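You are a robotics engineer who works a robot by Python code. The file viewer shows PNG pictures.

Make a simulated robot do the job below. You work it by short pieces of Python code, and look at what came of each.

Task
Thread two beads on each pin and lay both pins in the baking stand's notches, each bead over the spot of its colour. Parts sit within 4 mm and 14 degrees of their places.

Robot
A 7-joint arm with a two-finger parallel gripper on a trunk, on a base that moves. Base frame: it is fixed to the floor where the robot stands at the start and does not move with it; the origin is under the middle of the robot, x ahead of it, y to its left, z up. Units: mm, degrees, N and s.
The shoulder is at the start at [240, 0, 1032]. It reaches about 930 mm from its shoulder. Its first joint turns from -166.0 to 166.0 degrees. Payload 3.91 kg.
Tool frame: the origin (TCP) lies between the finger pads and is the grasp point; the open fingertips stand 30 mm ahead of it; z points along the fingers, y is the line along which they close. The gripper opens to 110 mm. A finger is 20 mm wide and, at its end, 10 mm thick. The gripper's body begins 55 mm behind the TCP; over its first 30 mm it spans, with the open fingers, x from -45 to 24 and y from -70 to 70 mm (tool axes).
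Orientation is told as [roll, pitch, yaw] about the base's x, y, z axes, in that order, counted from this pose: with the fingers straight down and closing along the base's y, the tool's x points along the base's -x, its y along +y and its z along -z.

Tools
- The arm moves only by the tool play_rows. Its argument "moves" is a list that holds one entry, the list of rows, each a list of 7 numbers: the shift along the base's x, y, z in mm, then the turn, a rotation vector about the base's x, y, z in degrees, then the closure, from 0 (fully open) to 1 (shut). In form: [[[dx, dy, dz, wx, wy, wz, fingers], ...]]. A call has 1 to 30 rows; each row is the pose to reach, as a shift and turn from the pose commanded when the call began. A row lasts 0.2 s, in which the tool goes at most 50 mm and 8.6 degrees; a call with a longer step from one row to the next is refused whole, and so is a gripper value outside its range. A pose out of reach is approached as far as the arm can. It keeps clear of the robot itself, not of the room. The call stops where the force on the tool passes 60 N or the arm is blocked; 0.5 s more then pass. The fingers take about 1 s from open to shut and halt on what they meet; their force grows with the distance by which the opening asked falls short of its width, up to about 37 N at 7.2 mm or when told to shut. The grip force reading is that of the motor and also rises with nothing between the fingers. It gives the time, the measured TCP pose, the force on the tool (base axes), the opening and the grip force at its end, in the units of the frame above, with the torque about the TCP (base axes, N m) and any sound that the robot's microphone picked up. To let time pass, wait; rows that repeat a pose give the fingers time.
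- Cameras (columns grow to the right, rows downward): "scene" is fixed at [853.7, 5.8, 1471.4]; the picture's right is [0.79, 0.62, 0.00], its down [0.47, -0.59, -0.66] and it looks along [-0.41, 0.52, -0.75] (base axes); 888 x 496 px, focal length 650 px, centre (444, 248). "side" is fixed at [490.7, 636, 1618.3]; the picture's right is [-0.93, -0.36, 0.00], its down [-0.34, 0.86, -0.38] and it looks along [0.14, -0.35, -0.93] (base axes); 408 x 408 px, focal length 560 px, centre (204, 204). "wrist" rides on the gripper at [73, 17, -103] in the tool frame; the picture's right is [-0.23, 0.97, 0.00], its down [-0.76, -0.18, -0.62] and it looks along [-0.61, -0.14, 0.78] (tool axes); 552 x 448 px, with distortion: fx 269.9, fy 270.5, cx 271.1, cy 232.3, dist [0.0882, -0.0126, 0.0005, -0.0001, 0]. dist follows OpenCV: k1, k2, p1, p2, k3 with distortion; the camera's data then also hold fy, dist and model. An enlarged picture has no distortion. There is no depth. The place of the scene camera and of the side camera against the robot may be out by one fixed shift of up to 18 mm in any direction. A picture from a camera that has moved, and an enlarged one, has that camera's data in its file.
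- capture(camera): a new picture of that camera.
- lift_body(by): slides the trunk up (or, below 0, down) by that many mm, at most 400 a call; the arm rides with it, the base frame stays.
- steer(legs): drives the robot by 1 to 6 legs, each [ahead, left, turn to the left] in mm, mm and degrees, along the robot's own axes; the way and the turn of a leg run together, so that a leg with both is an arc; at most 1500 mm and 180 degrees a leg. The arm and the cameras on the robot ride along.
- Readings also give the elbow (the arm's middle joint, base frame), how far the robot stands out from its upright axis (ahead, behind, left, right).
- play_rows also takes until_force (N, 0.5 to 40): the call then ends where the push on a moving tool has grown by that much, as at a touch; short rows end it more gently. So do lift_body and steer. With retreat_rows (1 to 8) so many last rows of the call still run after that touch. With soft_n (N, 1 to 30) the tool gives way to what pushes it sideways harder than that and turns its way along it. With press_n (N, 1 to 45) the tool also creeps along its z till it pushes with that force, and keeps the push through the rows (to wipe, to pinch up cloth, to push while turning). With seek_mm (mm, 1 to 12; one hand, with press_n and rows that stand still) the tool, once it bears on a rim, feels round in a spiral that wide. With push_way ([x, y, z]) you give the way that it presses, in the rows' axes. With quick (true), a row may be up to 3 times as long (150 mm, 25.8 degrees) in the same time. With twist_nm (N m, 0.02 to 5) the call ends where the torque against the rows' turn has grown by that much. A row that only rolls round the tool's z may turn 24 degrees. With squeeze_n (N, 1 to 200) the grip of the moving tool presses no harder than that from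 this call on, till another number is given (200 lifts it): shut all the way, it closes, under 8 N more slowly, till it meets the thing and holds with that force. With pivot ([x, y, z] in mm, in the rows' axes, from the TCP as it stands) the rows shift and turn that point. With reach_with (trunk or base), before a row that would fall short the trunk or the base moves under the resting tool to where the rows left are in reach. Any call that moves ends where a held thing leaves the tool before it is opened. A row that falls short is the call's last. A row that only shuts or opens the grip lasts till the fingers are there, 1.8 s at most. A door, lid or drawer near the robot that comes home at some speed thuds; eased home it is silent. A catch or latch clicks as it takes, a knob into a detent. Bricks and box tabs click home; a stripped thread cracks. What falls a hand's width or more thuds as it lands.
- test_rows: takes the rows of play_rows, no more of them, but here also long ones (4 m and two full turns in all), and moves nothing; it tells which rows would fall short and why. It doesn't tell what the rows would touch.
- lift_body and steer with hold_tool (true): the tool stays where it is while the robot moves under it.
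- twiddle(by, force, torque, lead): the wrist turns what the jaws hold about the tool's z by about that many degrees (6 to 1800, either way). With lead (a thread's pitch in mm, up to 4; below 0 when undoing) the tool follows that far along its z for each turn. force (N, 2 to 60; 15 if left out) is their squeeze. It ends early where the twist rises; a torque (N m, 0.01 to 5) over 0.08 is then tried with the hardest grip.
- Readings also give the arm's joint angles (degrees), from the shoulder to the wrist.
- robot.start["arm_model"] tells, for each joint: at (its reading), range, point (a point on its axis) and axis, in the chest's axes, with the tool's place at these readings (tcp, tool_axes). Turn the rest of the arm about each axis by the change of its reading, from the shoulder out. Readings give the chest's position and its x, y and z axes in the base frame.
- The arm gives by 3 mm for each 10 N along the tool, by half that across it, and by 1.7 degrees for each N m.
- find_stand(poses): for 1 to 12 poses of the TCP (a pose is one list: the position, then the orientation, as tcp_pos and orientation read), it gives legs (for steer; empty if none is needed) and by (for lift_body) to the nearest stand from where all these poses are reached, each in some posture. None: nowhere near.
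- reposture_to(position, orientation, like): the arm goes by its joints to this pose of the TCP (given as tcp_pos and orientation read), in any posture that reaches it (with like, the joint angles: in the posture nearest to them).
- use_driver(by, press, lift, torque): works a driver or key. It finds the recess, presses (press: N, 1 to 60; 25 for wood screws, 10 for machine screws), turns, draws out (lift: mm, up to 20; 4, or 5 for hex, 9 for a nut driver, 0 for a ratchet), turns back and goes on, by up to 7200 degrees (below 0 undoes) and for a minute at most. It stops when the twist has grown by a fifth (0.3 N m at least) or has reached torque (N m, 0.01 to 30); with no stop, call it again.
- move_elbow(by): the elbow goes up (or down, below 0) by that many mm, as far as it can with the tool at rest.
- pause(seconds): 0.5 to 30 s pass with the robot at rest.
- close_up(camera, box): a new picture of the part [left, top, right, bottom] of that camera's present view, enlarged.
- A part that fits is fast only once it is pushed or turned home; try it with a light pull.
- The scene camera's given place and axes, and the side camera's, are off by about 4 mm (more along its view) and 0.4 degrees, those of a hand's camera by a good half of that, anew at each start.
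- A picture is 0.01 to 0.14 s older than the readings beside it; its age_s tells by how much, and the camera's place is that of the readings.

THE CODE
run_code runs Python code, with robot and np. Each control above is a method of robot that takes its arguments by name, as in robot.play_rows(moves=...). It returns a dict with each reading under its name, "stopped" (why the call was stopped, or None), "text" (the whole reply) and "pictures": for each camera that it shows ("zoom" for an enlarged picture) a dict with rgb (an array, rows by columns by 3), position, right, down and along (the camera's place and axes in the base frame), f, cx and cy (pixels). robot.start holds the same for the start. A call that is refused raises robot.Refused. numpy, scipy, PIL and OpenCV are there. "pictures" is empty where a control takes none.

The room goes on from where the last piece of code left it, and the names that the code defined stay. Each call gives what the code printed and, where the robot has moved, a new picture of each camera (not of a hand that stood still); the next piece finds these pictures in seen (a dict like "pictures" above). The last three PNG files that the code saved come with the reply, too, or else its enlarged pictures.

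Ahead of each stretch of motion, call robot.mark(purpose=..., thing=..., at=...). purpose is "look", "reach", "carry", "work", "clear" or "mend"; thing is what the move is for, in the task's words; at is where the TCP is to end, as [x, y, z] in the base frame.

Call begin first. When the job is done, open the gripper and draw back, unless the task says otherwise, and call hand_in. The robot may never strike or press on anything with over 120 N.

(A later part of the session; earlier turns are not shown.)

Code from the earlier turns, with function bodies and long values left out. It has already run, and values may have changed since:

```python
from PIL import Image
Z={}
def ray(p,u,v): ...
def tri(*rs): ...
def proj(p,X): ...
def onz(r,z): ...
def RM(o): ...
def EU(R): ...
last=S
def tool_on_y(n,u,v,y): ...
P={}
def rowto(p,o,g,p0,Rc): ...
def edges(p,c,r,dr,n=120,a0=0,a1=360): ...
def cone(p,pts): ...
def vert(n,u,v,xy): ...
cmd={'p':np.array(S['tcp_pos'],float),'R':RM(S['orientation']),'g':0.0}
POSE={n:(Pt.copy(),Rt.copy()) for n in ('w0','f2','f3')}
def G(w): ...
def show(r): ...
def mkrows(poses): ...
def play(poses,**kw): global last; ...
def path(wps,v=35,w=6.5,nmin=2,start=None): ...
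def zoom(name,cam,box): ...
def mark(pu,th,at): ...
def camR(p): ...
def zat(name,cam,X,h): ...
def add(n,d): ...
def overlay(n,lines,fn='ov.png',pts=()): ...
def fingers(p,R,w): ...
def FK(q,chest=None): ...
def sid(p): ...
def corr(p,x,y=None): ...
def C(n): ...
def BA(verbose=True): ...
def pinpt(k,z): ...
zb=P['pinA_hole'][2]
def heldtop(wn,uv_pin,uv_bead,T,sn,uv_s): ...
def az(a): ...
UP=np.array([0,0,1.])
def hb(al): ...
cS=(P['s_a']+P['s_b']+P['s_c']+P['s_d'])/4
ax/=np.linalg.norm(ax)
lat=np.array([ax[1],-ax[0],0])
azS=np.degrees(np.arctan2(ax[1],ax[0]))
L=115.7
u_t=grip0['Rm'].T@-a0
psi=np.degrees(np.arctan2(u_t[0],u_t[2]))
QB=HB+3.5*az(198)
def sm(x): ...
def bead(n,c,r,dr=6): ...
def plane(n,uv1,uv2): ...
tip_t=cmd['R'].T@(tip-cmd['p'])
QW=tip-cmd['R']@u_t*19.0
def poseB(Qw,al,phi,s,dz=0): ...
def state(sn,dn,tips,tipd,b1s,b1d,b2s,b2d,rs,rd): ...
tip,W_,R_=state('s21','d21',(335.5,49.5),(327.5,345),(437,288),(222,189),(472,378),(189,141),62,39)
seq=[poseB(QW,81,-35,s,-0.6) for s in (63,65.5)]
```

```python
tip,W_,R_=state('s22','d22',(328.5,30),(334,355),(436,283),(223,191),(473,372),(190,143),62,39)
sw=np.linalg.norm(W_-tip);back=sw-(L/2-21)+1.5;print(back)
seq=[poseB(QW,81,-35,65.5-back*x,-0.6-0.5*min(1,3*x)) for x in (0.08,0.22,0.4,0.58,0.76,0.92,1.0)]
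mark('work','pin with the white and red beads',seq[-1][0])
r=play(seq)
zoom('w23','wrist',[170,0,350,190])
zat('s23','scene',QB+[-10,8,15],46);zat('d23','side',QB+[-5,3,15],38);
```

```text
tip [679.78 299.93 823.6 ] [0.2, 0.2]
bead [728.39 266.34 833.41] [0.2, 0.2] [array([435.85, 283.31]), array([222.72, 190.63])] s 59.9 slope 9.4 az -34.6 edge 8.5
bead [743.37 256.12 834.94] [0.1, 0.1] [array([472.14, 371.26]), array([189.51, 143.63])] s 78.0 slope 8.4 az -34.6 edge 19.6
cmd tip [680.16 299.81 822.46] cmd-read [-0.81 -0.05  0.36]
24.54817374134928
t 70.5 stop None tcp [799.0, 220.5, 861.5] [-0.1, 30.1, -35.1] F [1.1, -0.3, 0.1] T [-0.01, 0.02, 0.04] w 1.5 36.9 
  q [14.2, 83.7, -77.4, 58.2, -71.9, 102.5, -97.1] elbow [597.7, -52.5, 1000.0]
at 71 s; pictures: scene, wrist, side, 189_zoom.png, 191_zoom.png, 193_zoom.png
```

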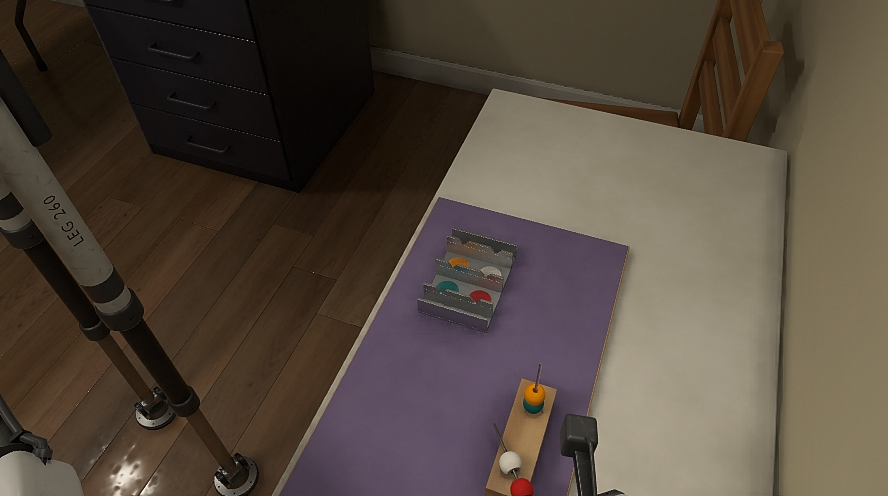

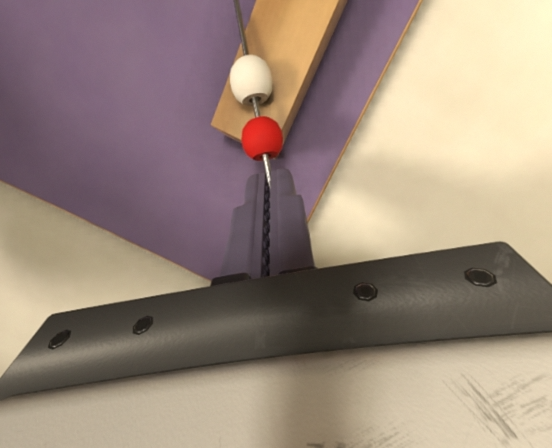

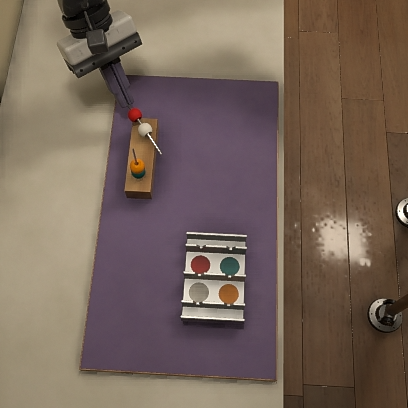

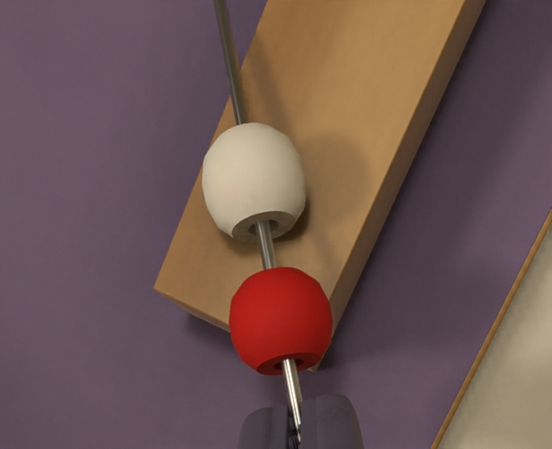

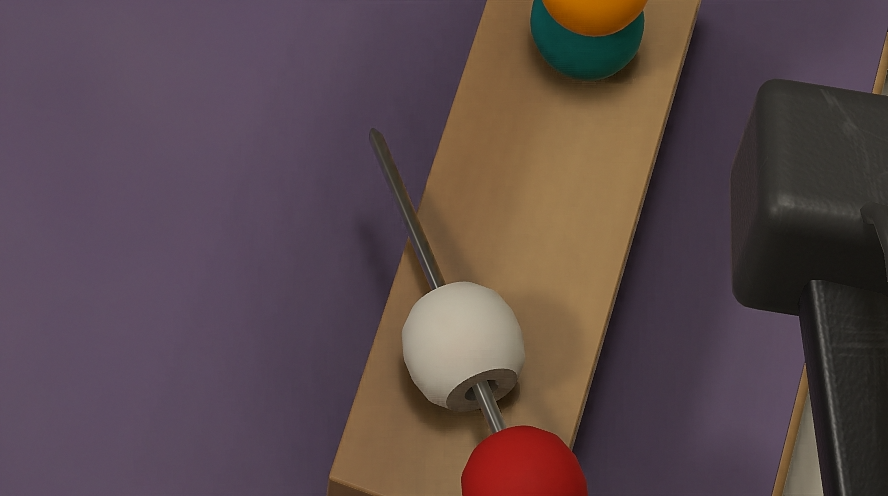

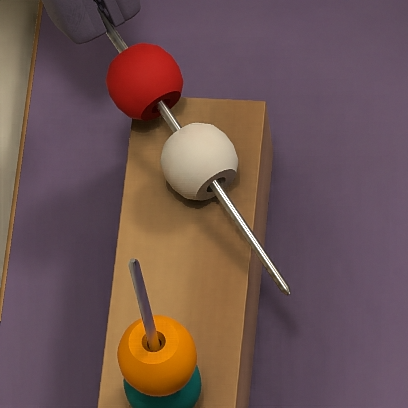

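```python
tip,W_,R_=state('s23','d23',(373,129),(289,293),(463,346),(200,162),(524,492),(145,82),63,39)
print(last['text'])
```

```text
tip [699.36 287.17 825.95] [0.0, 0.0]
bead [738.97 259.65 833.16] [0.2, 0.2] [array([462.32, 345.79]), array([198.92, 161.13])] s 48.8 slope 8.5 az -34.8 edge 16.5
bead [763.48 242.77 837.45] [0.2, 0.2] [array([523.73, 492.25]), array([144.23,  81.5 ])] s 78.8 slope 8.4 az -34.7 edge 34.6
cmd tip [700.22 286.19 825.8 ] cmd-read [-0.25 -0.57  0.2 ]
clock: 70.5
tcp_pos: [799.0, 220.5, 861.5]
orientation: [-0.1, 30.1, -35.1]
contact_force: [1.1, -0.3, 0.1]
wrist_torque: [-0.01, 0.02, 0.04]
gripper_width: 1.5
grip_force: 36.9
joint angles: [14.2, 83.7, -77.4, 58.2, -71.9, 102.5, -97.1]
elbow: [597.7, -52.5, 1000.0]
joints allow a turn about the tool's z of: [280.0, -70.0]
trunk travel left (down, up): [-548.0, 135.0]
robot x, y, heading: [-1.0, -4.0, 0.1]
stands out: [945.0, 340.0, 340.0, 340.0]
chest position: [140.7, 0.2, 1032.9]
chest axes: [[1.0, 0.0, 0.0], [0.0, 1.0, 0.0], [0.0, 0.0, 1.0]]
at 71 s; pictures: none, as the robot has not moved
```

```python
p0=cmd['p'].copy();dv=az(-34.8)*np.cos(np.radians(9))+UP*np.sin(np.radians(9))
seq=[(p0+dv*d,cmd['R'],1.0) for d in (2,4.7,7.5,10.3,12.4)]
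mark('work','pin with the white and red beads',seq[-1][0])
r=play(seq)
zoom('w24','wrist',[170,0,350,190])
zat('s24','scene',QB+[-10,8,15],46);zat('d24','side',QB+[10,-8,15],38);
```

```text
t 71.8 stop None tcp [810.2, 213.8, 863.6] [-0.1, 30.1, -35.1] F [0.5, -0.3, -0.7] T [0.02, 0.01, -0.01] w 1.5 37.7 
  q [13.3, 84.4, -77.4, 54.7, -72.0, 103.5, -99.4] elbow [597.3, -50.9, 1006.1]
at 72 s; pictures: scene, wrist, side, 196_zoom.png, 198_zoom.png, 200_zoom.png
```

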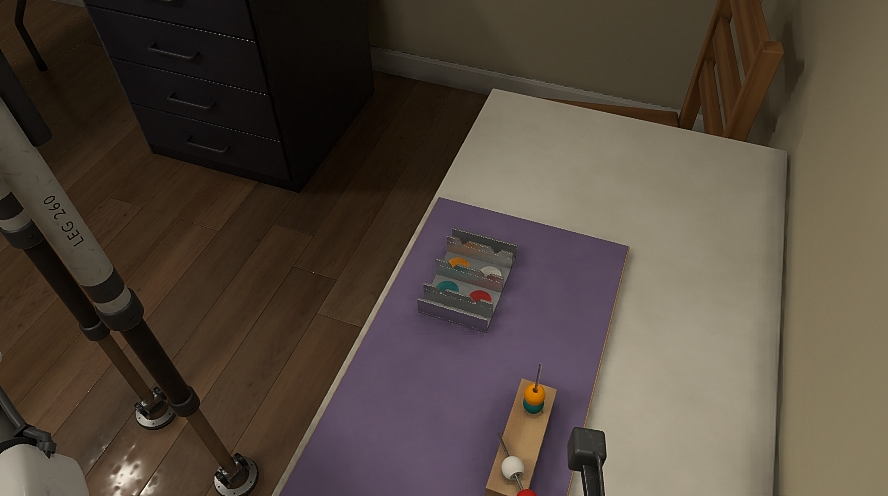

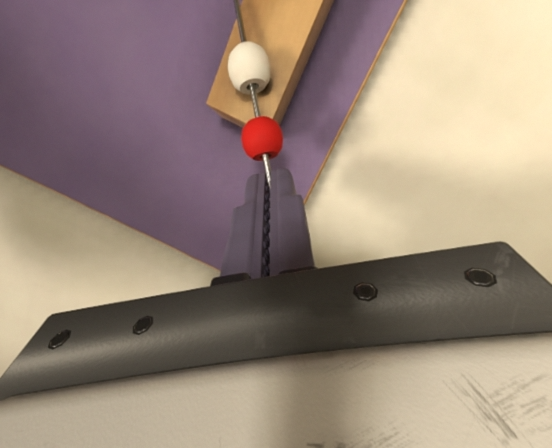

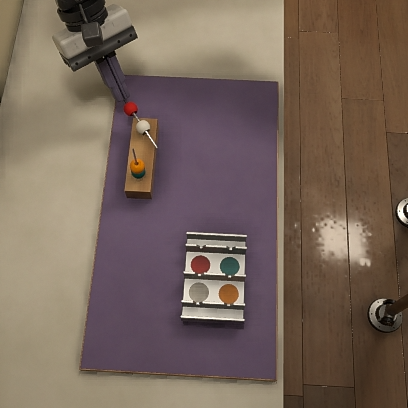

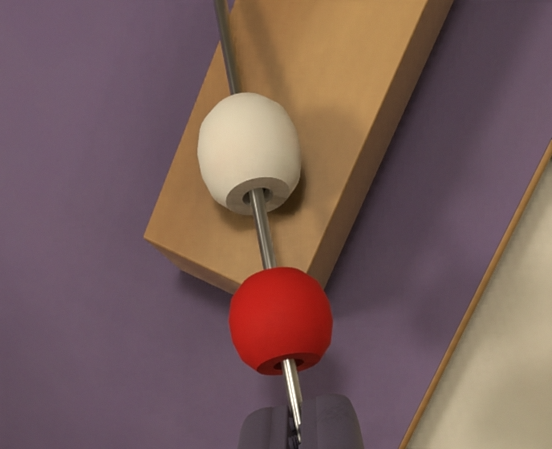

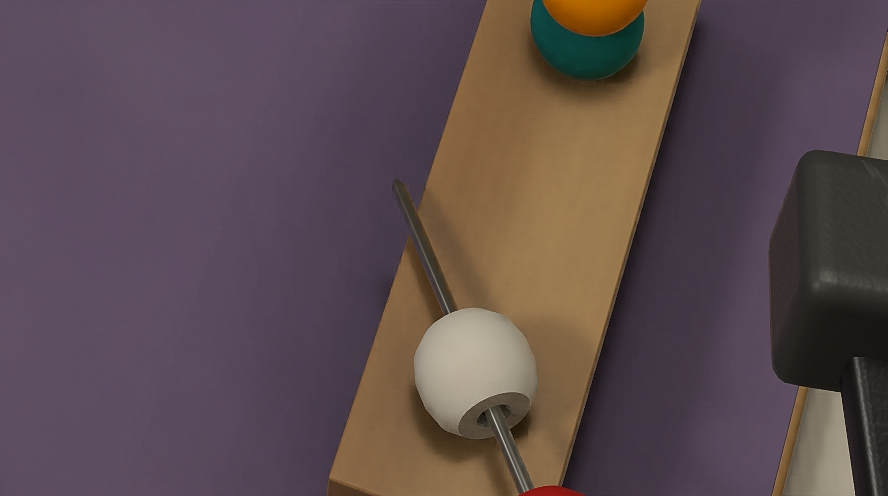

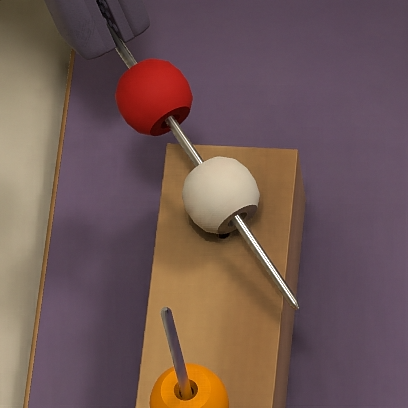

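```python
tip,W_,R_=state('s24','d24',(397,180.5),(297.5,307),(475,373),(221,195),(475,373),(221,195),63,39)
def s_on(n,c,r,dr,A,dv):
    (o,d),cc=bead(n,c,r,dr);M=np.stack([dv,-d],1);t=np.linalg.lstsq(M,o-A,rcond=None)[0];return round(t[0],1)
dv=az(-34.8)*np.cos(np.radians(8.5))+UP*np.sin(np.radians(8.5))
print('red',s_on('d24',(154,97),39,4,tip,dv))
```

```text
tip [709.61 280.39 828.32] [0.1, 0.1]
bead [743.68 256.65 833.73] [0.1, 0.1] [array([474.74, 372.74]), array([220.49, 195.14])] s 41.9 slope 7.4 az -34.9 edge 20.1
bead [743.68 256.65 833.73] [0.1, 0.1] [array([474.74, 372.74]), array([220.49, 195.14])] s 41.9 slope 7.4 az -34.9 edge 20.1
cmd tip [710.28 279.2  827.74] cmd-read [-1.39 -0.86  0.04]
red 78.7
at 72 s; pictures: none, as the robot has not moved
```

```python
p0=cmd['p'].copy()
seq=[(p0+dv*d-UP*z,cmd['R'],1.0) for d,z in ((0.3,0.9),(2.2,1.0),(4.3,1.05),(5.7,1.1))]
mark('work','pin with the white and red beads',seq[-1][0])
r=play(seq)
zoom('w25','wrist',[170,0,350,190])
zat('s25','scene',QB+[-10,8,15],46);zat('d25','side',QB+[10,-8,15],38);
```

```text
t 72.9 stop None tcp [812.4, 211.3, 863.5] [-0.1, 30.1, -35.1] F [-0.7, 0.5, 0.0] T [0.01, -0.03, -0.04] w 1.5 37.0 
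  q [13.0, 84.5, -77.5, 53.5, -72.1, 103.8, -100.3] elbow [598.1, -47.5, 1007.0]
at 73 s; pictures: scene, wrist, side, 203_zoom.png, 205_zoom.png, 207_zoom.png
```

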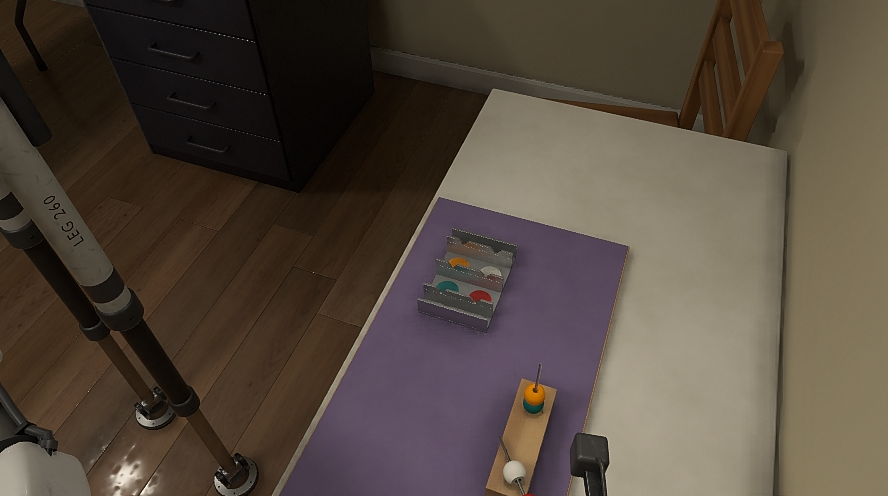

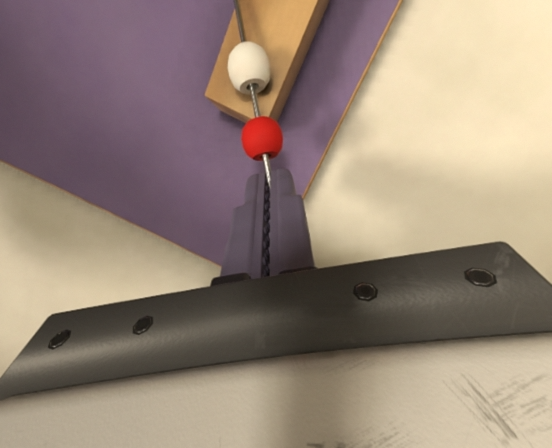

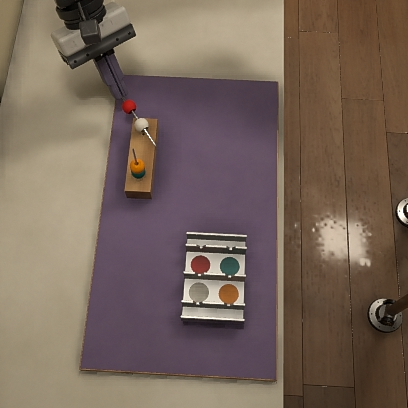

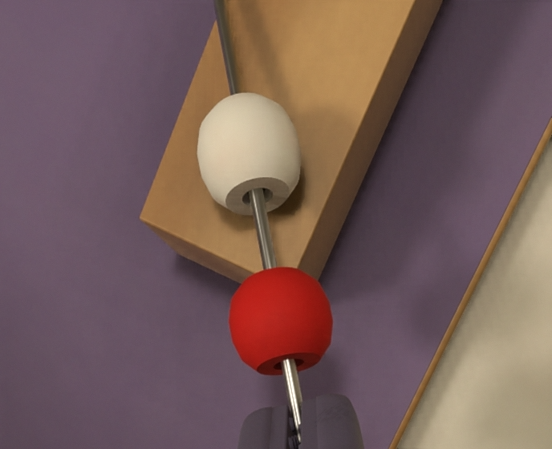

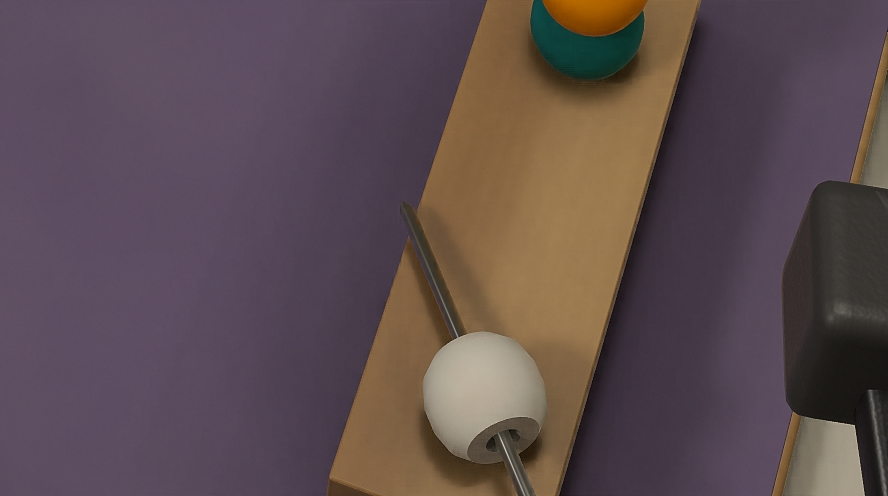

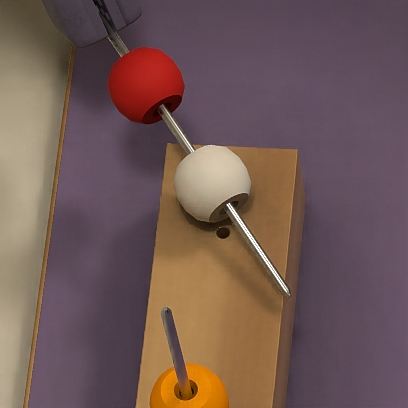

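```python
tip,W_,R_=state('s25','d25',(404.5,203),(290,294.5),(484,397),(213,184),(484,397),(213,184),64,39)
def s_on(n,c,r,dr,A,dv):
    (o,d),cc=bead(n,c,r,dr);M=np.stack([dv,-d],1);t=np.linalg.lstsq(M,o-A,rcond=None)[0];return round(t[0],1)
ims=[Z[n]['rgb'][60:400,170:370] for n in ('w22','w23','w24','w25')]
Image.fromarray(np.hstack(ims)).resize((1600,680),Image.LANCZOS).save('cmp.png')
```

```text
tip [713.32 277.47 828.45] [0.2, 0.2]
bead [747.56 253.99 833.76] [0.1, 0.1] [array([484.07, 396.88]), array([212.03, 183.66])] s 41.9 slope 7.3 az -34.4 edge 22.9
bead [747.56 253.99 833.76] [0.1, 0.1] [array([484.07, 396.88]), array([212.03, 183.66])] s 41.9 slope 7.3 az -34.4 edge 22.9
cmd tip [714.91 275.98 827.48] cmd-read [ 1.04 -1.58 -0.12]
at 73 s; pictures: cmp.png
```

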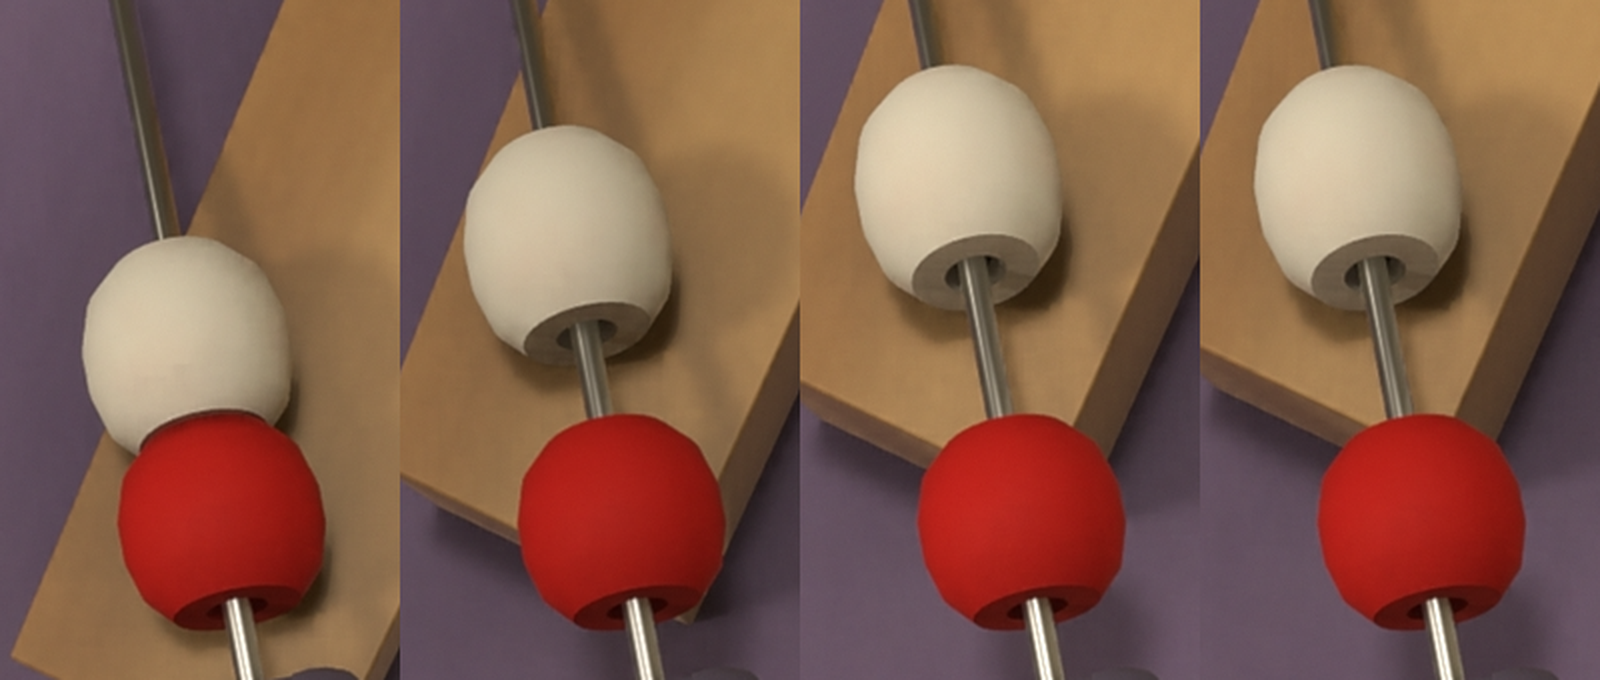

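```python
p0=cmd['p'].copy()
seq=[(p0+dv*d-UP*z,cmd['R'],1.0) for d,z in ((-0.5,1.3),(-0.5,1.6),(1.2,1.7),(3.2,1.8),(5.2,1.9))]
mark('work','pin with the white and red beads',seq[-1][0])
r=play(seq)
zoom('w26','wrist',[170,0,350,190])
zat('s26','scene',QB+[-10,8,15],46);zat('d26','side',QB+[10,-8,15],38);
```

```text
t 74.5 stop None tcp [816.7, 206.8, 862.3] [-0.1, 30.2, -35.1] F [-0.5, 0.3, -0.6] T [0.03, -0.01, 0.01] w 1.5 36.9 
  q [12.6, 84.7, -77.5, 51.8, -72.3, 104.1, -101.5] elbow [596.6, -48.6, 1006.1]
at 74 s; pictures: scene, wrist, side, 210_zoom.png, 212_zoom.png, 214_zoom.png
```

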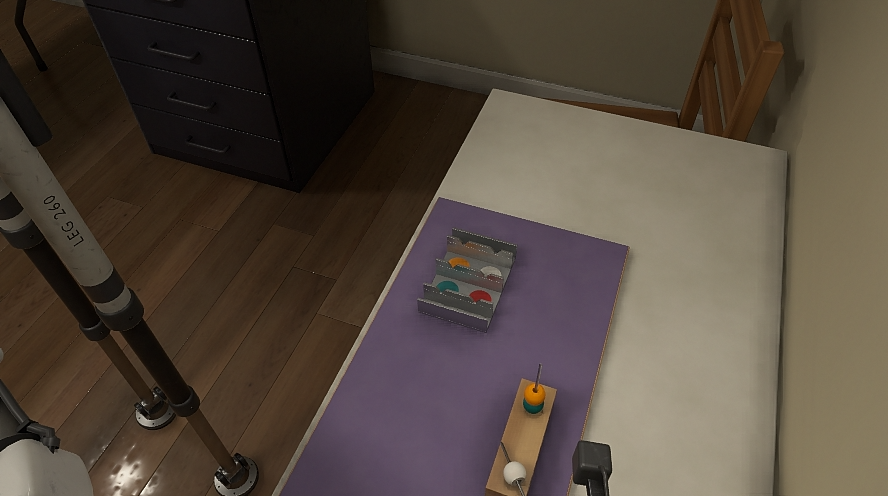

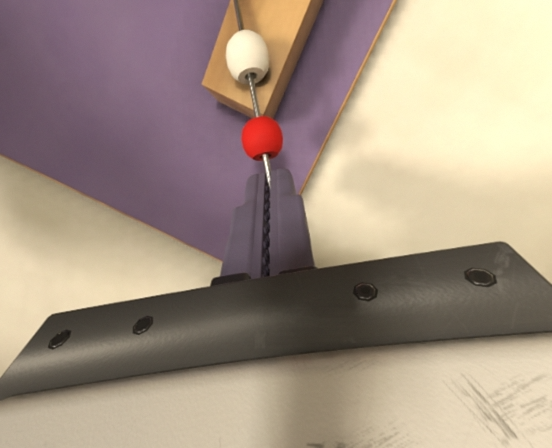

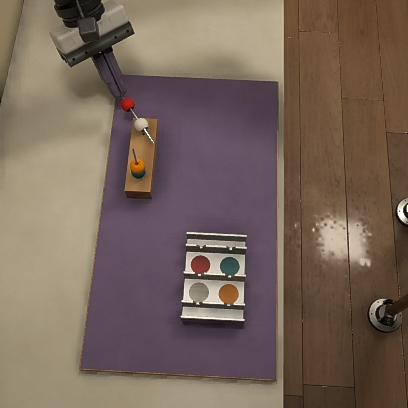

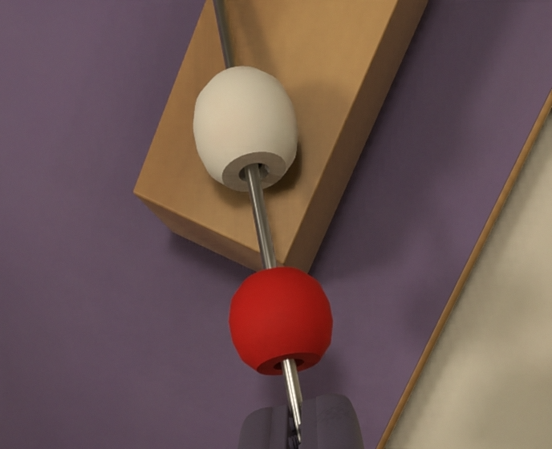

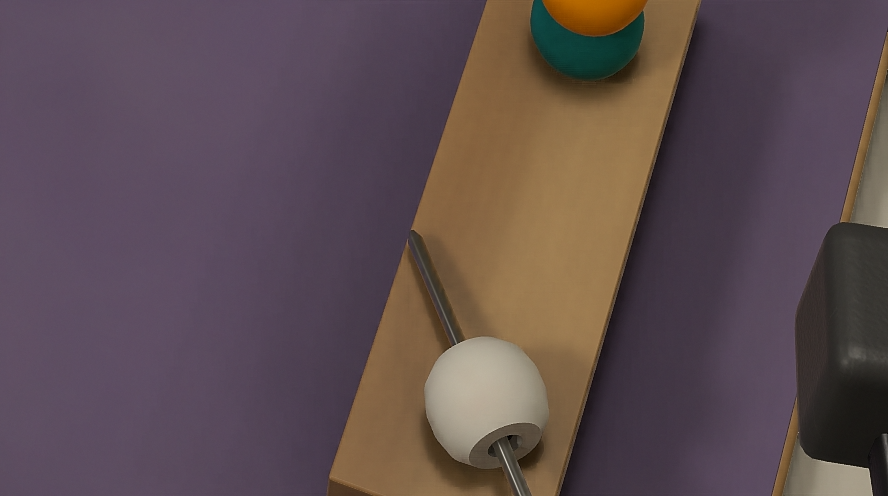

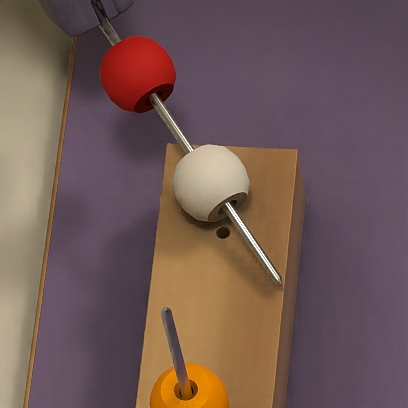

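```python
tip,W_,R_=state('s26','d26',(411,231.5),(281,284.5),(486,402),(212,183),(486,402),(212,183),64,39)
dv=az(-34.7)*np.cos(np.radians(8.5))+UP*np.sin(np.radians(8.5))
print('red',s_on('d26',(138,74),39,4,tip,dv))
assert abs(np.linalg.norm(W_-tip)-36.85)<1.5
tip_t=cmd['R'].T@(tip-[0,0,0.4]-cmd['p']);u_t=cmd['R'].T@-dv;print(tip_t,u_t)
psiB=np.degrees(np.arctan2(u_t[0],u_t[2]));dyaw=-0.3
def poseS(tipw,slope):
    R=RM([0,90-psiB-slope,azS-180+dyaw]);return tipw-R@tip_t,R,1.0
print([( (P[k]-cS)@ax,(P[k]-cS)@lat) for k in ('n_r1','n_r2','n_r3','n_t1','n_t2','n_t3')])
tipS=cS+ax*L/2+lat*22.05;tipS[2]=819.0
hv=poseS(tipS+UP*20,2)
p0=cmd['p'].copy();pl=90-psiB
wps=[(p0+[0,0,22],[0,pl-4,-35],1.0),([765,208,888],[0,pl,-38],1.0),([685,232,888],[0,pl,-47],1.0),([617,305,884],[0,pl,-62],1.0),(hv[0],hv[1],1.0)]
seq=path(wps,v=22,w=4);print(len(seq),hv[0],robot.test_rows(moves=[mkrows(seq)])['text'])
A=P['pinA_top']
print('body clearance',min(np.linalg.norm((p+R@np.array([x,70,z])-A)[:2]) for p,R,g in seq for x in(-24,0,24) for z in(-55,-85,-115)))
mark('carry','pin with the white and red beads',hv[0])
r=play(seq)
zoom('w27','wrist',[150,0,390,200])
zat('s27','scene',P['n_r2']+[0,0,10],55);zat('d27','side',P['n_r2']+[0,0,10],52);
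```

```text
tip [717.4  274.42 826.68] [0.0, 0.0]
bead [748.23 253.64 833.17] [0.1, 0.1] [array([485.73, 401.92]), array([210.57, 183.02])] s 37.7 slope 9.9 az -34.0 edge 23.5
bead [748.23 253.64 833.17] [0.1, 0.1] [array([485.73, 401.92]), array([210.57, 183.02])] s 37.7 slope 9.9 az -34.0 edge 23.5
cmd tip [719.13 273.05 826.35] cmd-read [ 0.96 -0.01 -0.05]
red 79.4
[86.56 -2.11 91.78] [ 0.78 -0.01  0.62]
[(np.float64(-41.94763305429198), np.float64(22.132395340409275)), (np.float64(-0.114760492047037), np.float64(21.9841195999291)), (np.float64(41.7749816144053), np.float64(21.961720224799198)), (np.float64(-41.925525890921676), np.float64(-22.005209063654544)), (np.float64(0.12584642299555918), np.float64(-21.972385580012343)), (np.float64(41.9531319871222), np.float64(-21.995756092046232))]
17 [596.76 381.48 861.05] every row is in reach
body clearance 32.80766958882454
t 78.2 stop None tcp [597.0, 382.0, 861.3] [-0.1, 36.8, -72.1] F [-0.8, -0.3, 0.2] T [-0.01, 0.01, 0.01] w 1.5 37.1 
  q [20.3, 81.6, -85.0, 109.0, -83.0, 62.9, -22.3] elbow [586.8, -92.7, 982.1]
at 78 s; pictures: scene, wrist, side, 218_zoom.png, 220_zoom.png, 222_zoom.png
```

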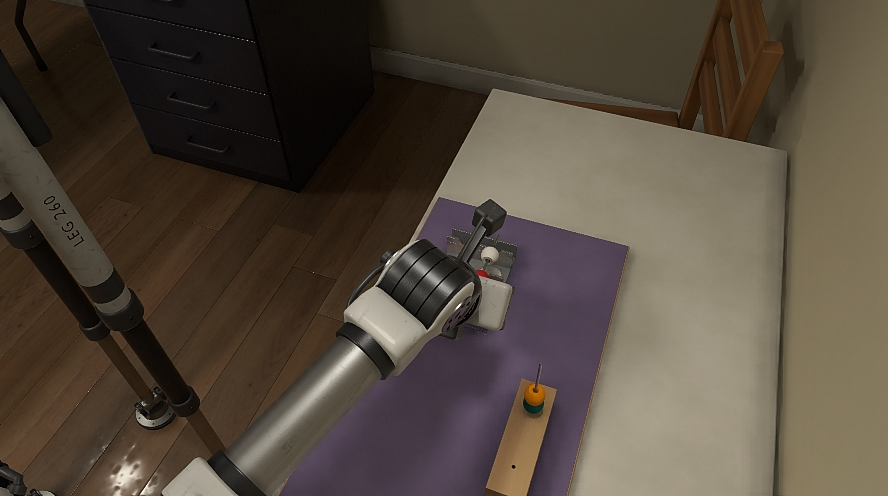

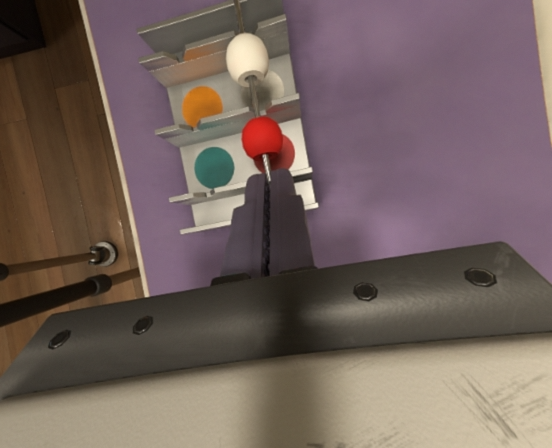

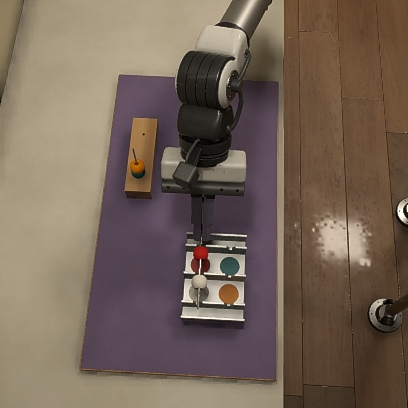

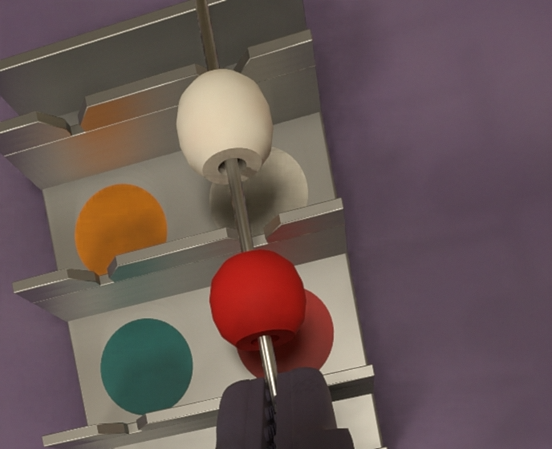

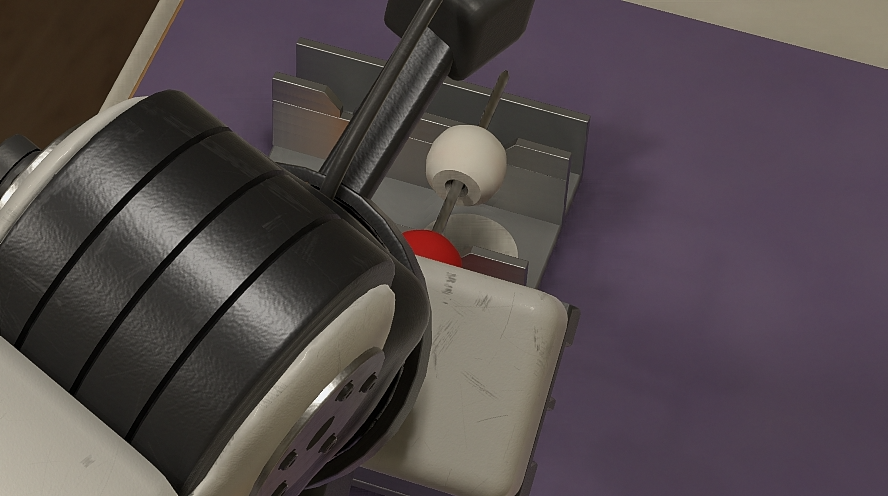

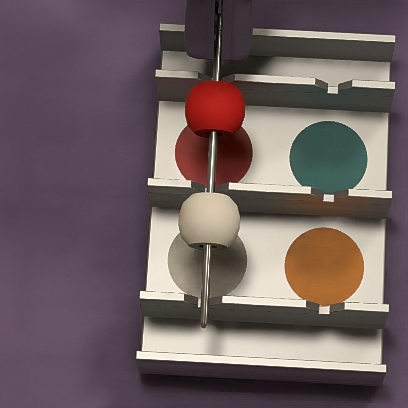

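```python
def SC(X): return np.array([(X-cS)@ax,(X-cS)@lat,X[2]])
tip,W_,_=state('s27','d27',(505.5,71),(204,328),(466,165),(209,219),(466,165),(209,219),40,30)
print('tip',SC(tip),'white',SC(W_))
bb=[bead('d27',(215,109),30,3),bead('w27',(258,299),50,5)];X,e=tri(*[b[0] for b in bb]);print('red',SC(X),e, SC(onz(bb[0][0],tip[2]+79*0.035-0.4)))
print('pin at fingers',SC(onz(ray(C('d27'),217.5,62),tip[2]+98*0.035)))
for nm,c,r_ in (('teal',(328,159),39),('orange',(324,266),39.5)):
    (o,d),cc=bead('d27',c,r_,3);print(nm,cc[0],[SC(onz((o,d),z)) for z in (794.5,797)])
b=[bead('d27',(328,159),39,3),bead('w27',(146,366),47,4),bead('w0',(287.5,147),40,9)];print(SC(tri(*[q[0] for q in b])[0]))
pm,Rm=POSE['w27']
for x,z in ((10,30),(-10,30),(8.8,27.4),(-10.5,27.4)): print((x,z),SC(pm+Rm@np.array([x,0,z])))
overlay('d27',fingers(pm,Rm,2),'ov.png')
```

```text
tip [556.25 496.27 838.96] [0.0, 0.0]
bead [568.49 460.11 840.43] [0.1, 0.1] [array([465.77, 164.04]), array([208.71, 220.79])] s 38.2 slope 2.2 az -71.3 edge -83.7
bead [568.49 460.11 840.43] [0.1, 0.1] [array([465.77, 164.04]), array([208.71, 220.79])] s 38.2 slope 2.2 az -71.3 edge -83.7
cmd tip [556.81 499.11 839.  ] cmd-read [-0.24 -0.52 -0.25]
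tip [ 55.32  20.64 838.96] white [ 17.14  21.05 840.43]
red [-23.56  22.34 842.46] [1.0, 1.0] [-24.15  21.4  841.32]
pin at fingers [-41.95  21.3  842.39]
teal [327.8  159.25] [array([-21.18, -21.81, 794.5 ]), array([-20.45, -21.74, 797.  ])]
orange [323.74 266.37] [array([ 20.48, -21.8 , 794.5 ]), array([ 21.08, -21.73, 797.  ])]
[-20.46 -21.02 795.19]
(10, 30) [-39.98  23.93 843.27]
(-10, 30) [-55.99  23.88 831.29]
(8.8, 27.4) [-42.5   23.93 844.63]
(-10.5, 27.4) [-57.95  23.88 833.07]
at 78 s; pictures: ov.png
```

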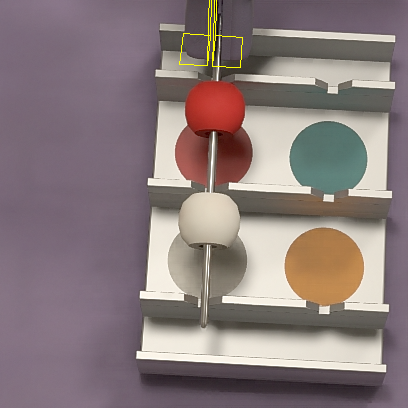

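```python
tc=tipS+UP*20+ax*3.2+lat*1.2
def zt_(zfar,sl): return zfar-16.5*np.tan(np.radians(sl))
seq=[]
for zf,sl,x in ((836,3,0.5),(831,4.5,1),(826.5,6,1),(823.5,7,1),(822,7,1),(821,7,1),(820,7,1),(819.3,7,1)):
    t=tipS+(ax*3.2+lat*1.2)*x;t[2]=zt_(zf,sl);seq.append(poseS(t,sl))
mark('carry','pin with the white and red beads',seq[-1][0])
r=play(seq,until_force=2);print(r['text'].split('\n')[-1],seq[-1][0])
zoom('w28','wrist',[150,0,390,200])
zat('s28','scene',P['n_r2']+[0,0,10],55);zat('d28','side',P['n_r2']+[0,0,10],52);
```

```text
t 80.2 stop None tcp [596.5, 386.9, 850.3] [0.1, 31.9, -72.0] F [0.1, -0.5, -0.9] T [0.0, -0.03, 0.03] w 1.5 36.8 
  q [17.5, 83.9, -86.7, 107.6, -84.5, 64.7, -20.1] elbow [591.0, -74.1, 995.9]
chest axes: [[1.0, 0.0, 0.0], [0.0, 1.0, 0.0], [0.0, 0.0, 1.0]] [596.17 387.17 850.06]
at 80 s; pictures: scene, wrist, side, 225_zoom.png, 227_zoom.png, 229_zoom.png
```

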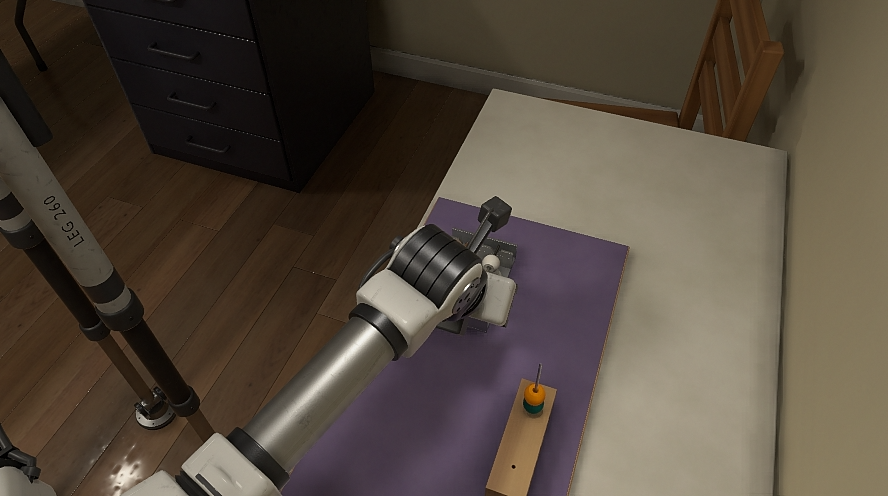

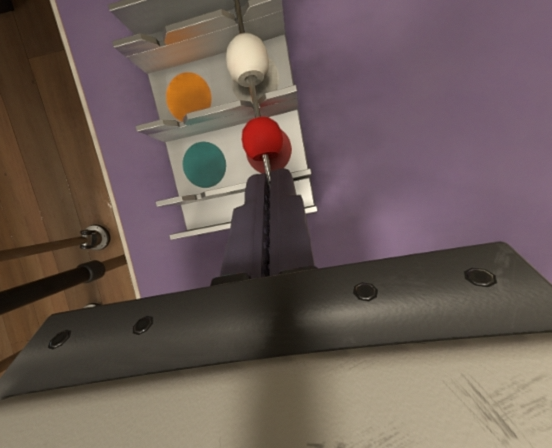

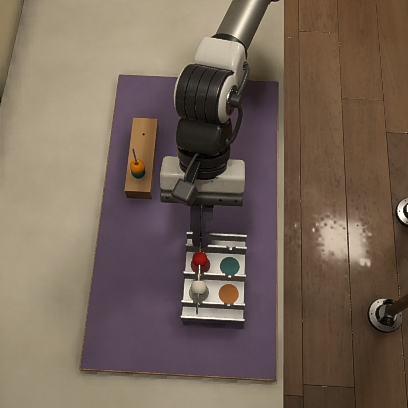

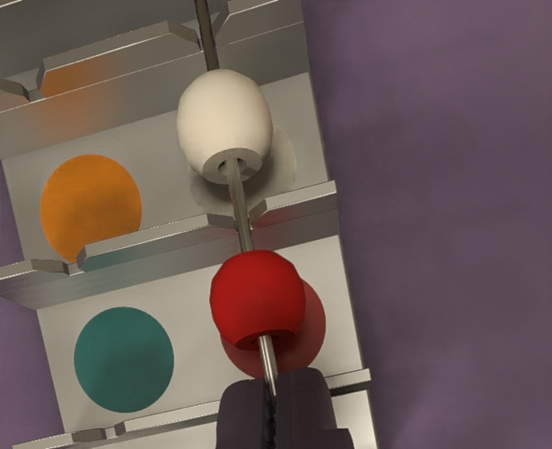

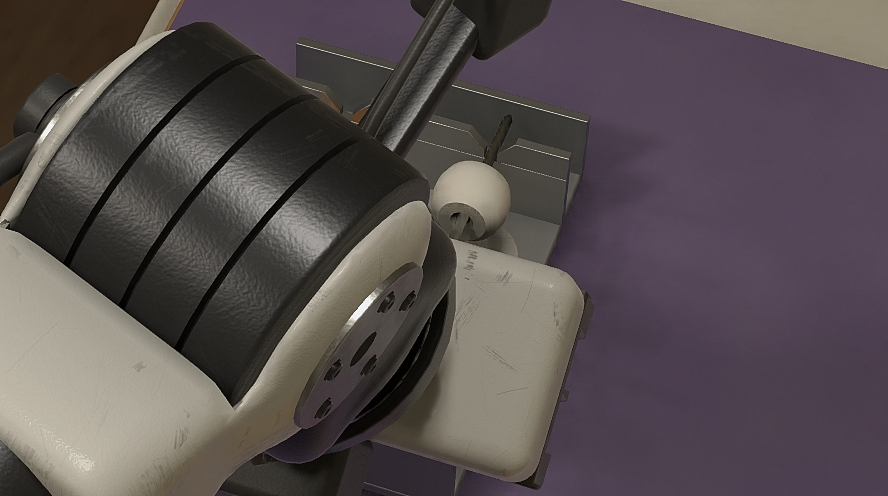

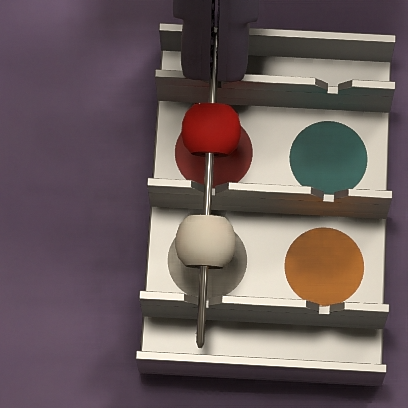

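```python
tip,W_,_=state('s28','d28',(509,115),(200,347),(471,200),(205,240),(471,200),(205,240),40,30)
print('tip',SC(tip),'white',SC(W_))
b=bead('d28',(211,128),29,3);print('red',SC(onz(b[0],tip[2]+79*0.122-0.4)))
print('pin at fingers',SC(onz(ray(C('d28'),213.5,80),tip[2]+98*0.122)))
```

```text
tip [556.96 499.17 817.87] [0.0, 0.0]
bead [568.88 463.34 821.59] [0.4, 0.4] [array([469.15, 200.95]), array([204.12, 241.75])] s 37.9 slope 5.6 az -71.6 edge -82.3
bead [568.88 463.34 821.59] [0.4, 0.4] [array([469.15, 200.95]), array([204.12, 241.75])] s 37.9 slope 5.6 az -71.6 edge -82.3
cmd tip [556.95 502.53 817.27] cmd-read [-0.33  0.27 -0.24]
tip [ 57.85  22.21 817.87] white [ 20.1   22.43 821.59]
red [-20.72  22.76 827.11]
pin at fingers [-39.07  22.71 829.82]
at 80 s; pictures: none, as the robot has not moved
```

```python
mark('clear','pin with the white and red beads',cmd['p'])
r=play([(cmd['p'],cmd['R'],G(14))]);print([l for l in r['text'].split('\n') if 'sound' in l or 'hear' in l])
zoom('w29','wrist',[150,20,390,240])
zat('s29','scene',P['n_r2']+[0,0,10],55);zat('d29','side',P['n_r2']+[0,0,10],52);
```

```text
t 81.0 stop None tcp [596.5, 386.9, 850.3] [0.1, 31.9, -72.0] F [-0.1, 1.0, -1.2] T [-0.01, 0.01, -0.01] w 14.2 0.0 
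  q [17.5, 83.9, -86.7, 107.6, -84.5, 64.7, -20.1] elbow [591.0, -74.1, 995.9]
[]
at 81 s; pictures: scene, wrist, side, 232_zoom.png, 234_zoom.png, 236_zoom.png
```

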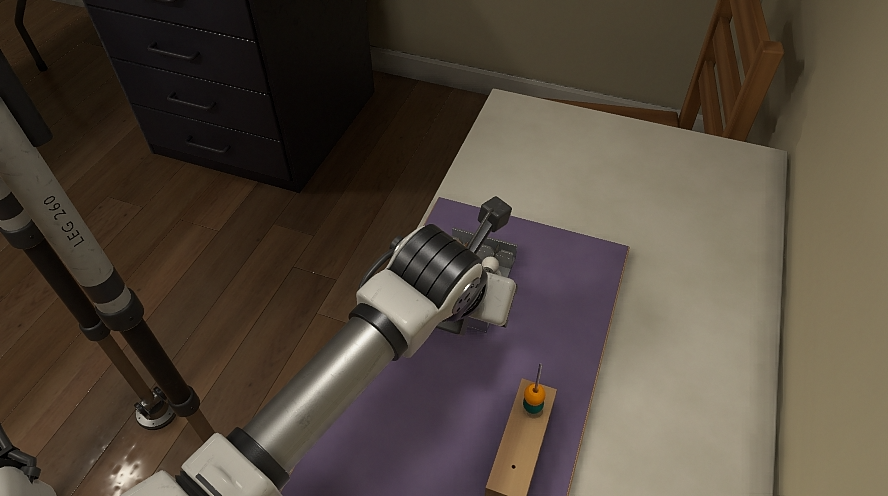

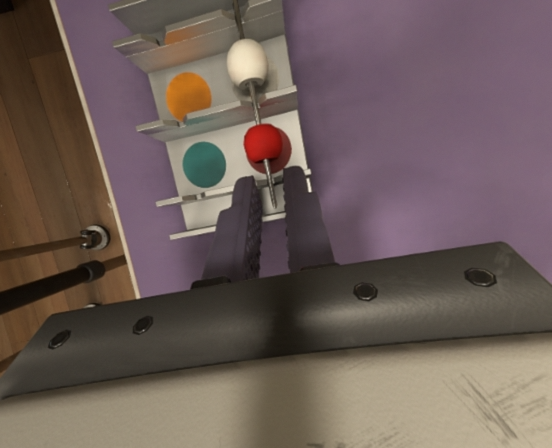

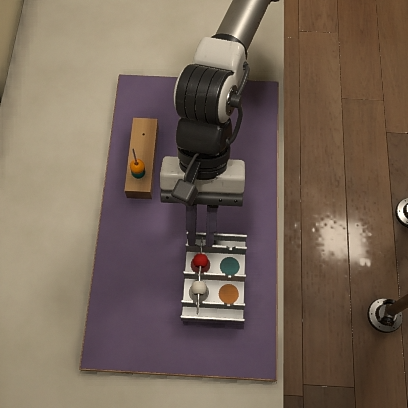

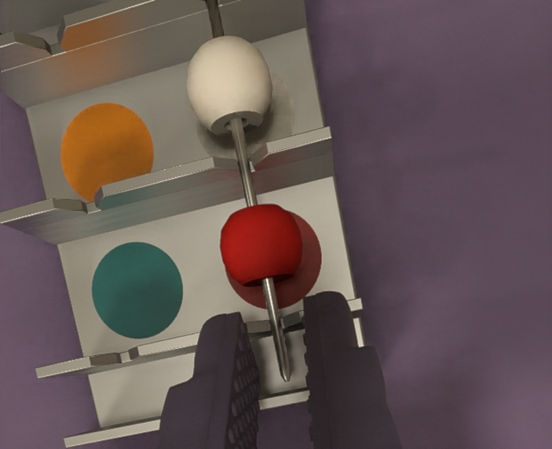

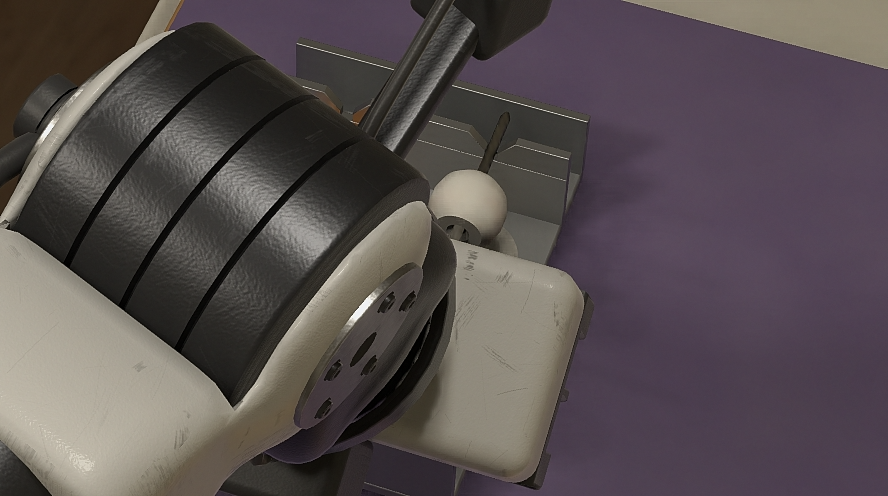

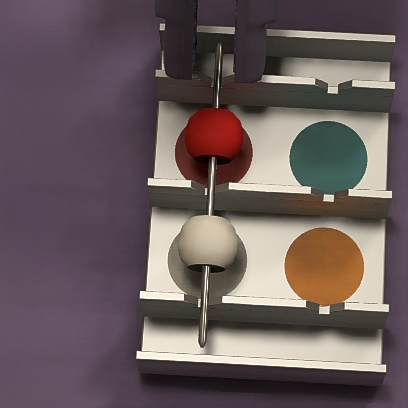

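```python
tip,e=tri(ray(C('s29'),507,112),ray(C('d29'),202.5,346.5));print('tip',SC(tip),e,'top',SC(onz(ray(C('d29'),219,43.5),tip[2])))
for nm,c in (('red',(214,135)),('white',(208,244))): print(nm,SC(onz(bead('d29',c,29,3)[0],tip[2]-0.4)))
zat('s30','scene',P['pinA_hole']+[0,0,40],40);zat('d30','side',P['pinA_hole']+[0,0,40],34)
psi=68;phi=55;HA=P['pinA_hole']
top_t=np.array([7.5,0,17.5]);u_t=np.array([-np.sin(np.radians(psi)),0,np.cos(np.radians(psi))])
def poseA(Q,al,phi,s,dz=0):
    R=RM([0,psi-al,phi-180])
    return np.array([Q[0],Q[1],zb+hb(al)+dz])-R@(top_t+(L-s)*u_t),R,1.0
Rg=RM([0,psi,phi-180]);pg=np.array([HA[0],HA[1],907.8])-Rg@top_t
p0=cmd['p'].copy();gg=G(20)
app=path([(p0-cmd['R'][:,2]*30,cmd['R'],G(14)),([625,305,905],[0,45,-92],gg),(pg-Rg[:,2]*45,[0,psi-5,phi-180+5],gg),(pg,Rg,gg)],v=26,w=6)
seq=app+[(pg+32*UP,Rg,1.0),poseA(HA,30,phi,9),poseA(HA,70,phi,22),poseA(HA,80,phi,61),poseA(HA,80,phi,25),poseA(HA,87,phi,30,30)]
Rs=RM([0,psi-87,azS-180]);tS=cS-ax*L/2-lat*22;tS[2]=835
seq+=[(tS-Rs@(top_t+L*u_t),Rs,1.0)]
print(len(app),robot.test_rows(moves=[mkrows(seq)])['text'])
def boxd(p,R,X,lo,hi):
    x=R.T@(X-p);return np.linalg.norm(np.maximum(0,np.maximum(np.array(lo)-x,x-np.array(hi))))
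pinpts=[HA+[0,0,z] for z in range(0,87,5)]
for p,R,g in app: print(p,EU(R),'body',round(min(boxd(p,R,X,[-45,-75,-200],[30,75,-55]) for X in pinpts)),'fing',round(min(min(boxd(p,R,X,[-10,10,-55],[10,28,30]),boxd(p,R,X,[-10,-28,-55],[10,-10,30])) for X in pinpts)))
```

```text
tip [ 57.86  21.41 818.89] [0.1, 0.1] top [-57.25  21.73 818.89]
red [-21.01  21.82 818.49]
white [ 19.87  21.93 818.49]
14 would fall short: row 20 (row 20: the arm is stretched; short by 4.0 mm and 1.0 degrees; another posture of the arm reaches the last pose; with reach_with the robot looks for a place from which the rows are in reach)
[597.76 382.09 860.72] [ -0.    31.61 -72.21] body 26 fing 88
[601.39 370.95 876.64] [  0.06  31.9  -72.61] body 26 fing 83
[606.41 353.48 886.87] [  0.56  35.23 -77.24] body 33 fing 80
[612.04 333.63 894.51] [  0.74  38.58 -82.05] body 47 fing 78
[618.39 315.82 900.4 ] [  0.55  41.93 -87.08] body 62 fing 74
[625.58 304.43 905.36] [  0.08  45.24 -92.32] body 76 fing 65
[634.09 297.25 910.23] [  1.04  48.43 -96.6 ] body 90 fing 55
[643.98 290.83 914.93] [   1.67   51.66 -101.09] body 103 fing 45
[654.95 285.5  919.07] [   1.91   54.92 -105.88] body 112 fing 37
[666.68 281.61 922.23] [   1.65   58.17 -111.07] body 118 fing 34
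[678.85 279.49 924.01] [   0.76   61.4  -116.82] body 118 fing 34
[691.43 283.36 922.24] [   0.1    64.42 -121.33] body 110 fing 27
[703.   302.36 912.91] [   0.1    66.81 -123.71] body 86 fing 9
[708.99 313.39 907.4 ] [  -0.   68. -125.] body 73 fing 10
at 81 s; pictures: scene, wrist, side, 239_zoom.png, 241_zoom.png
```

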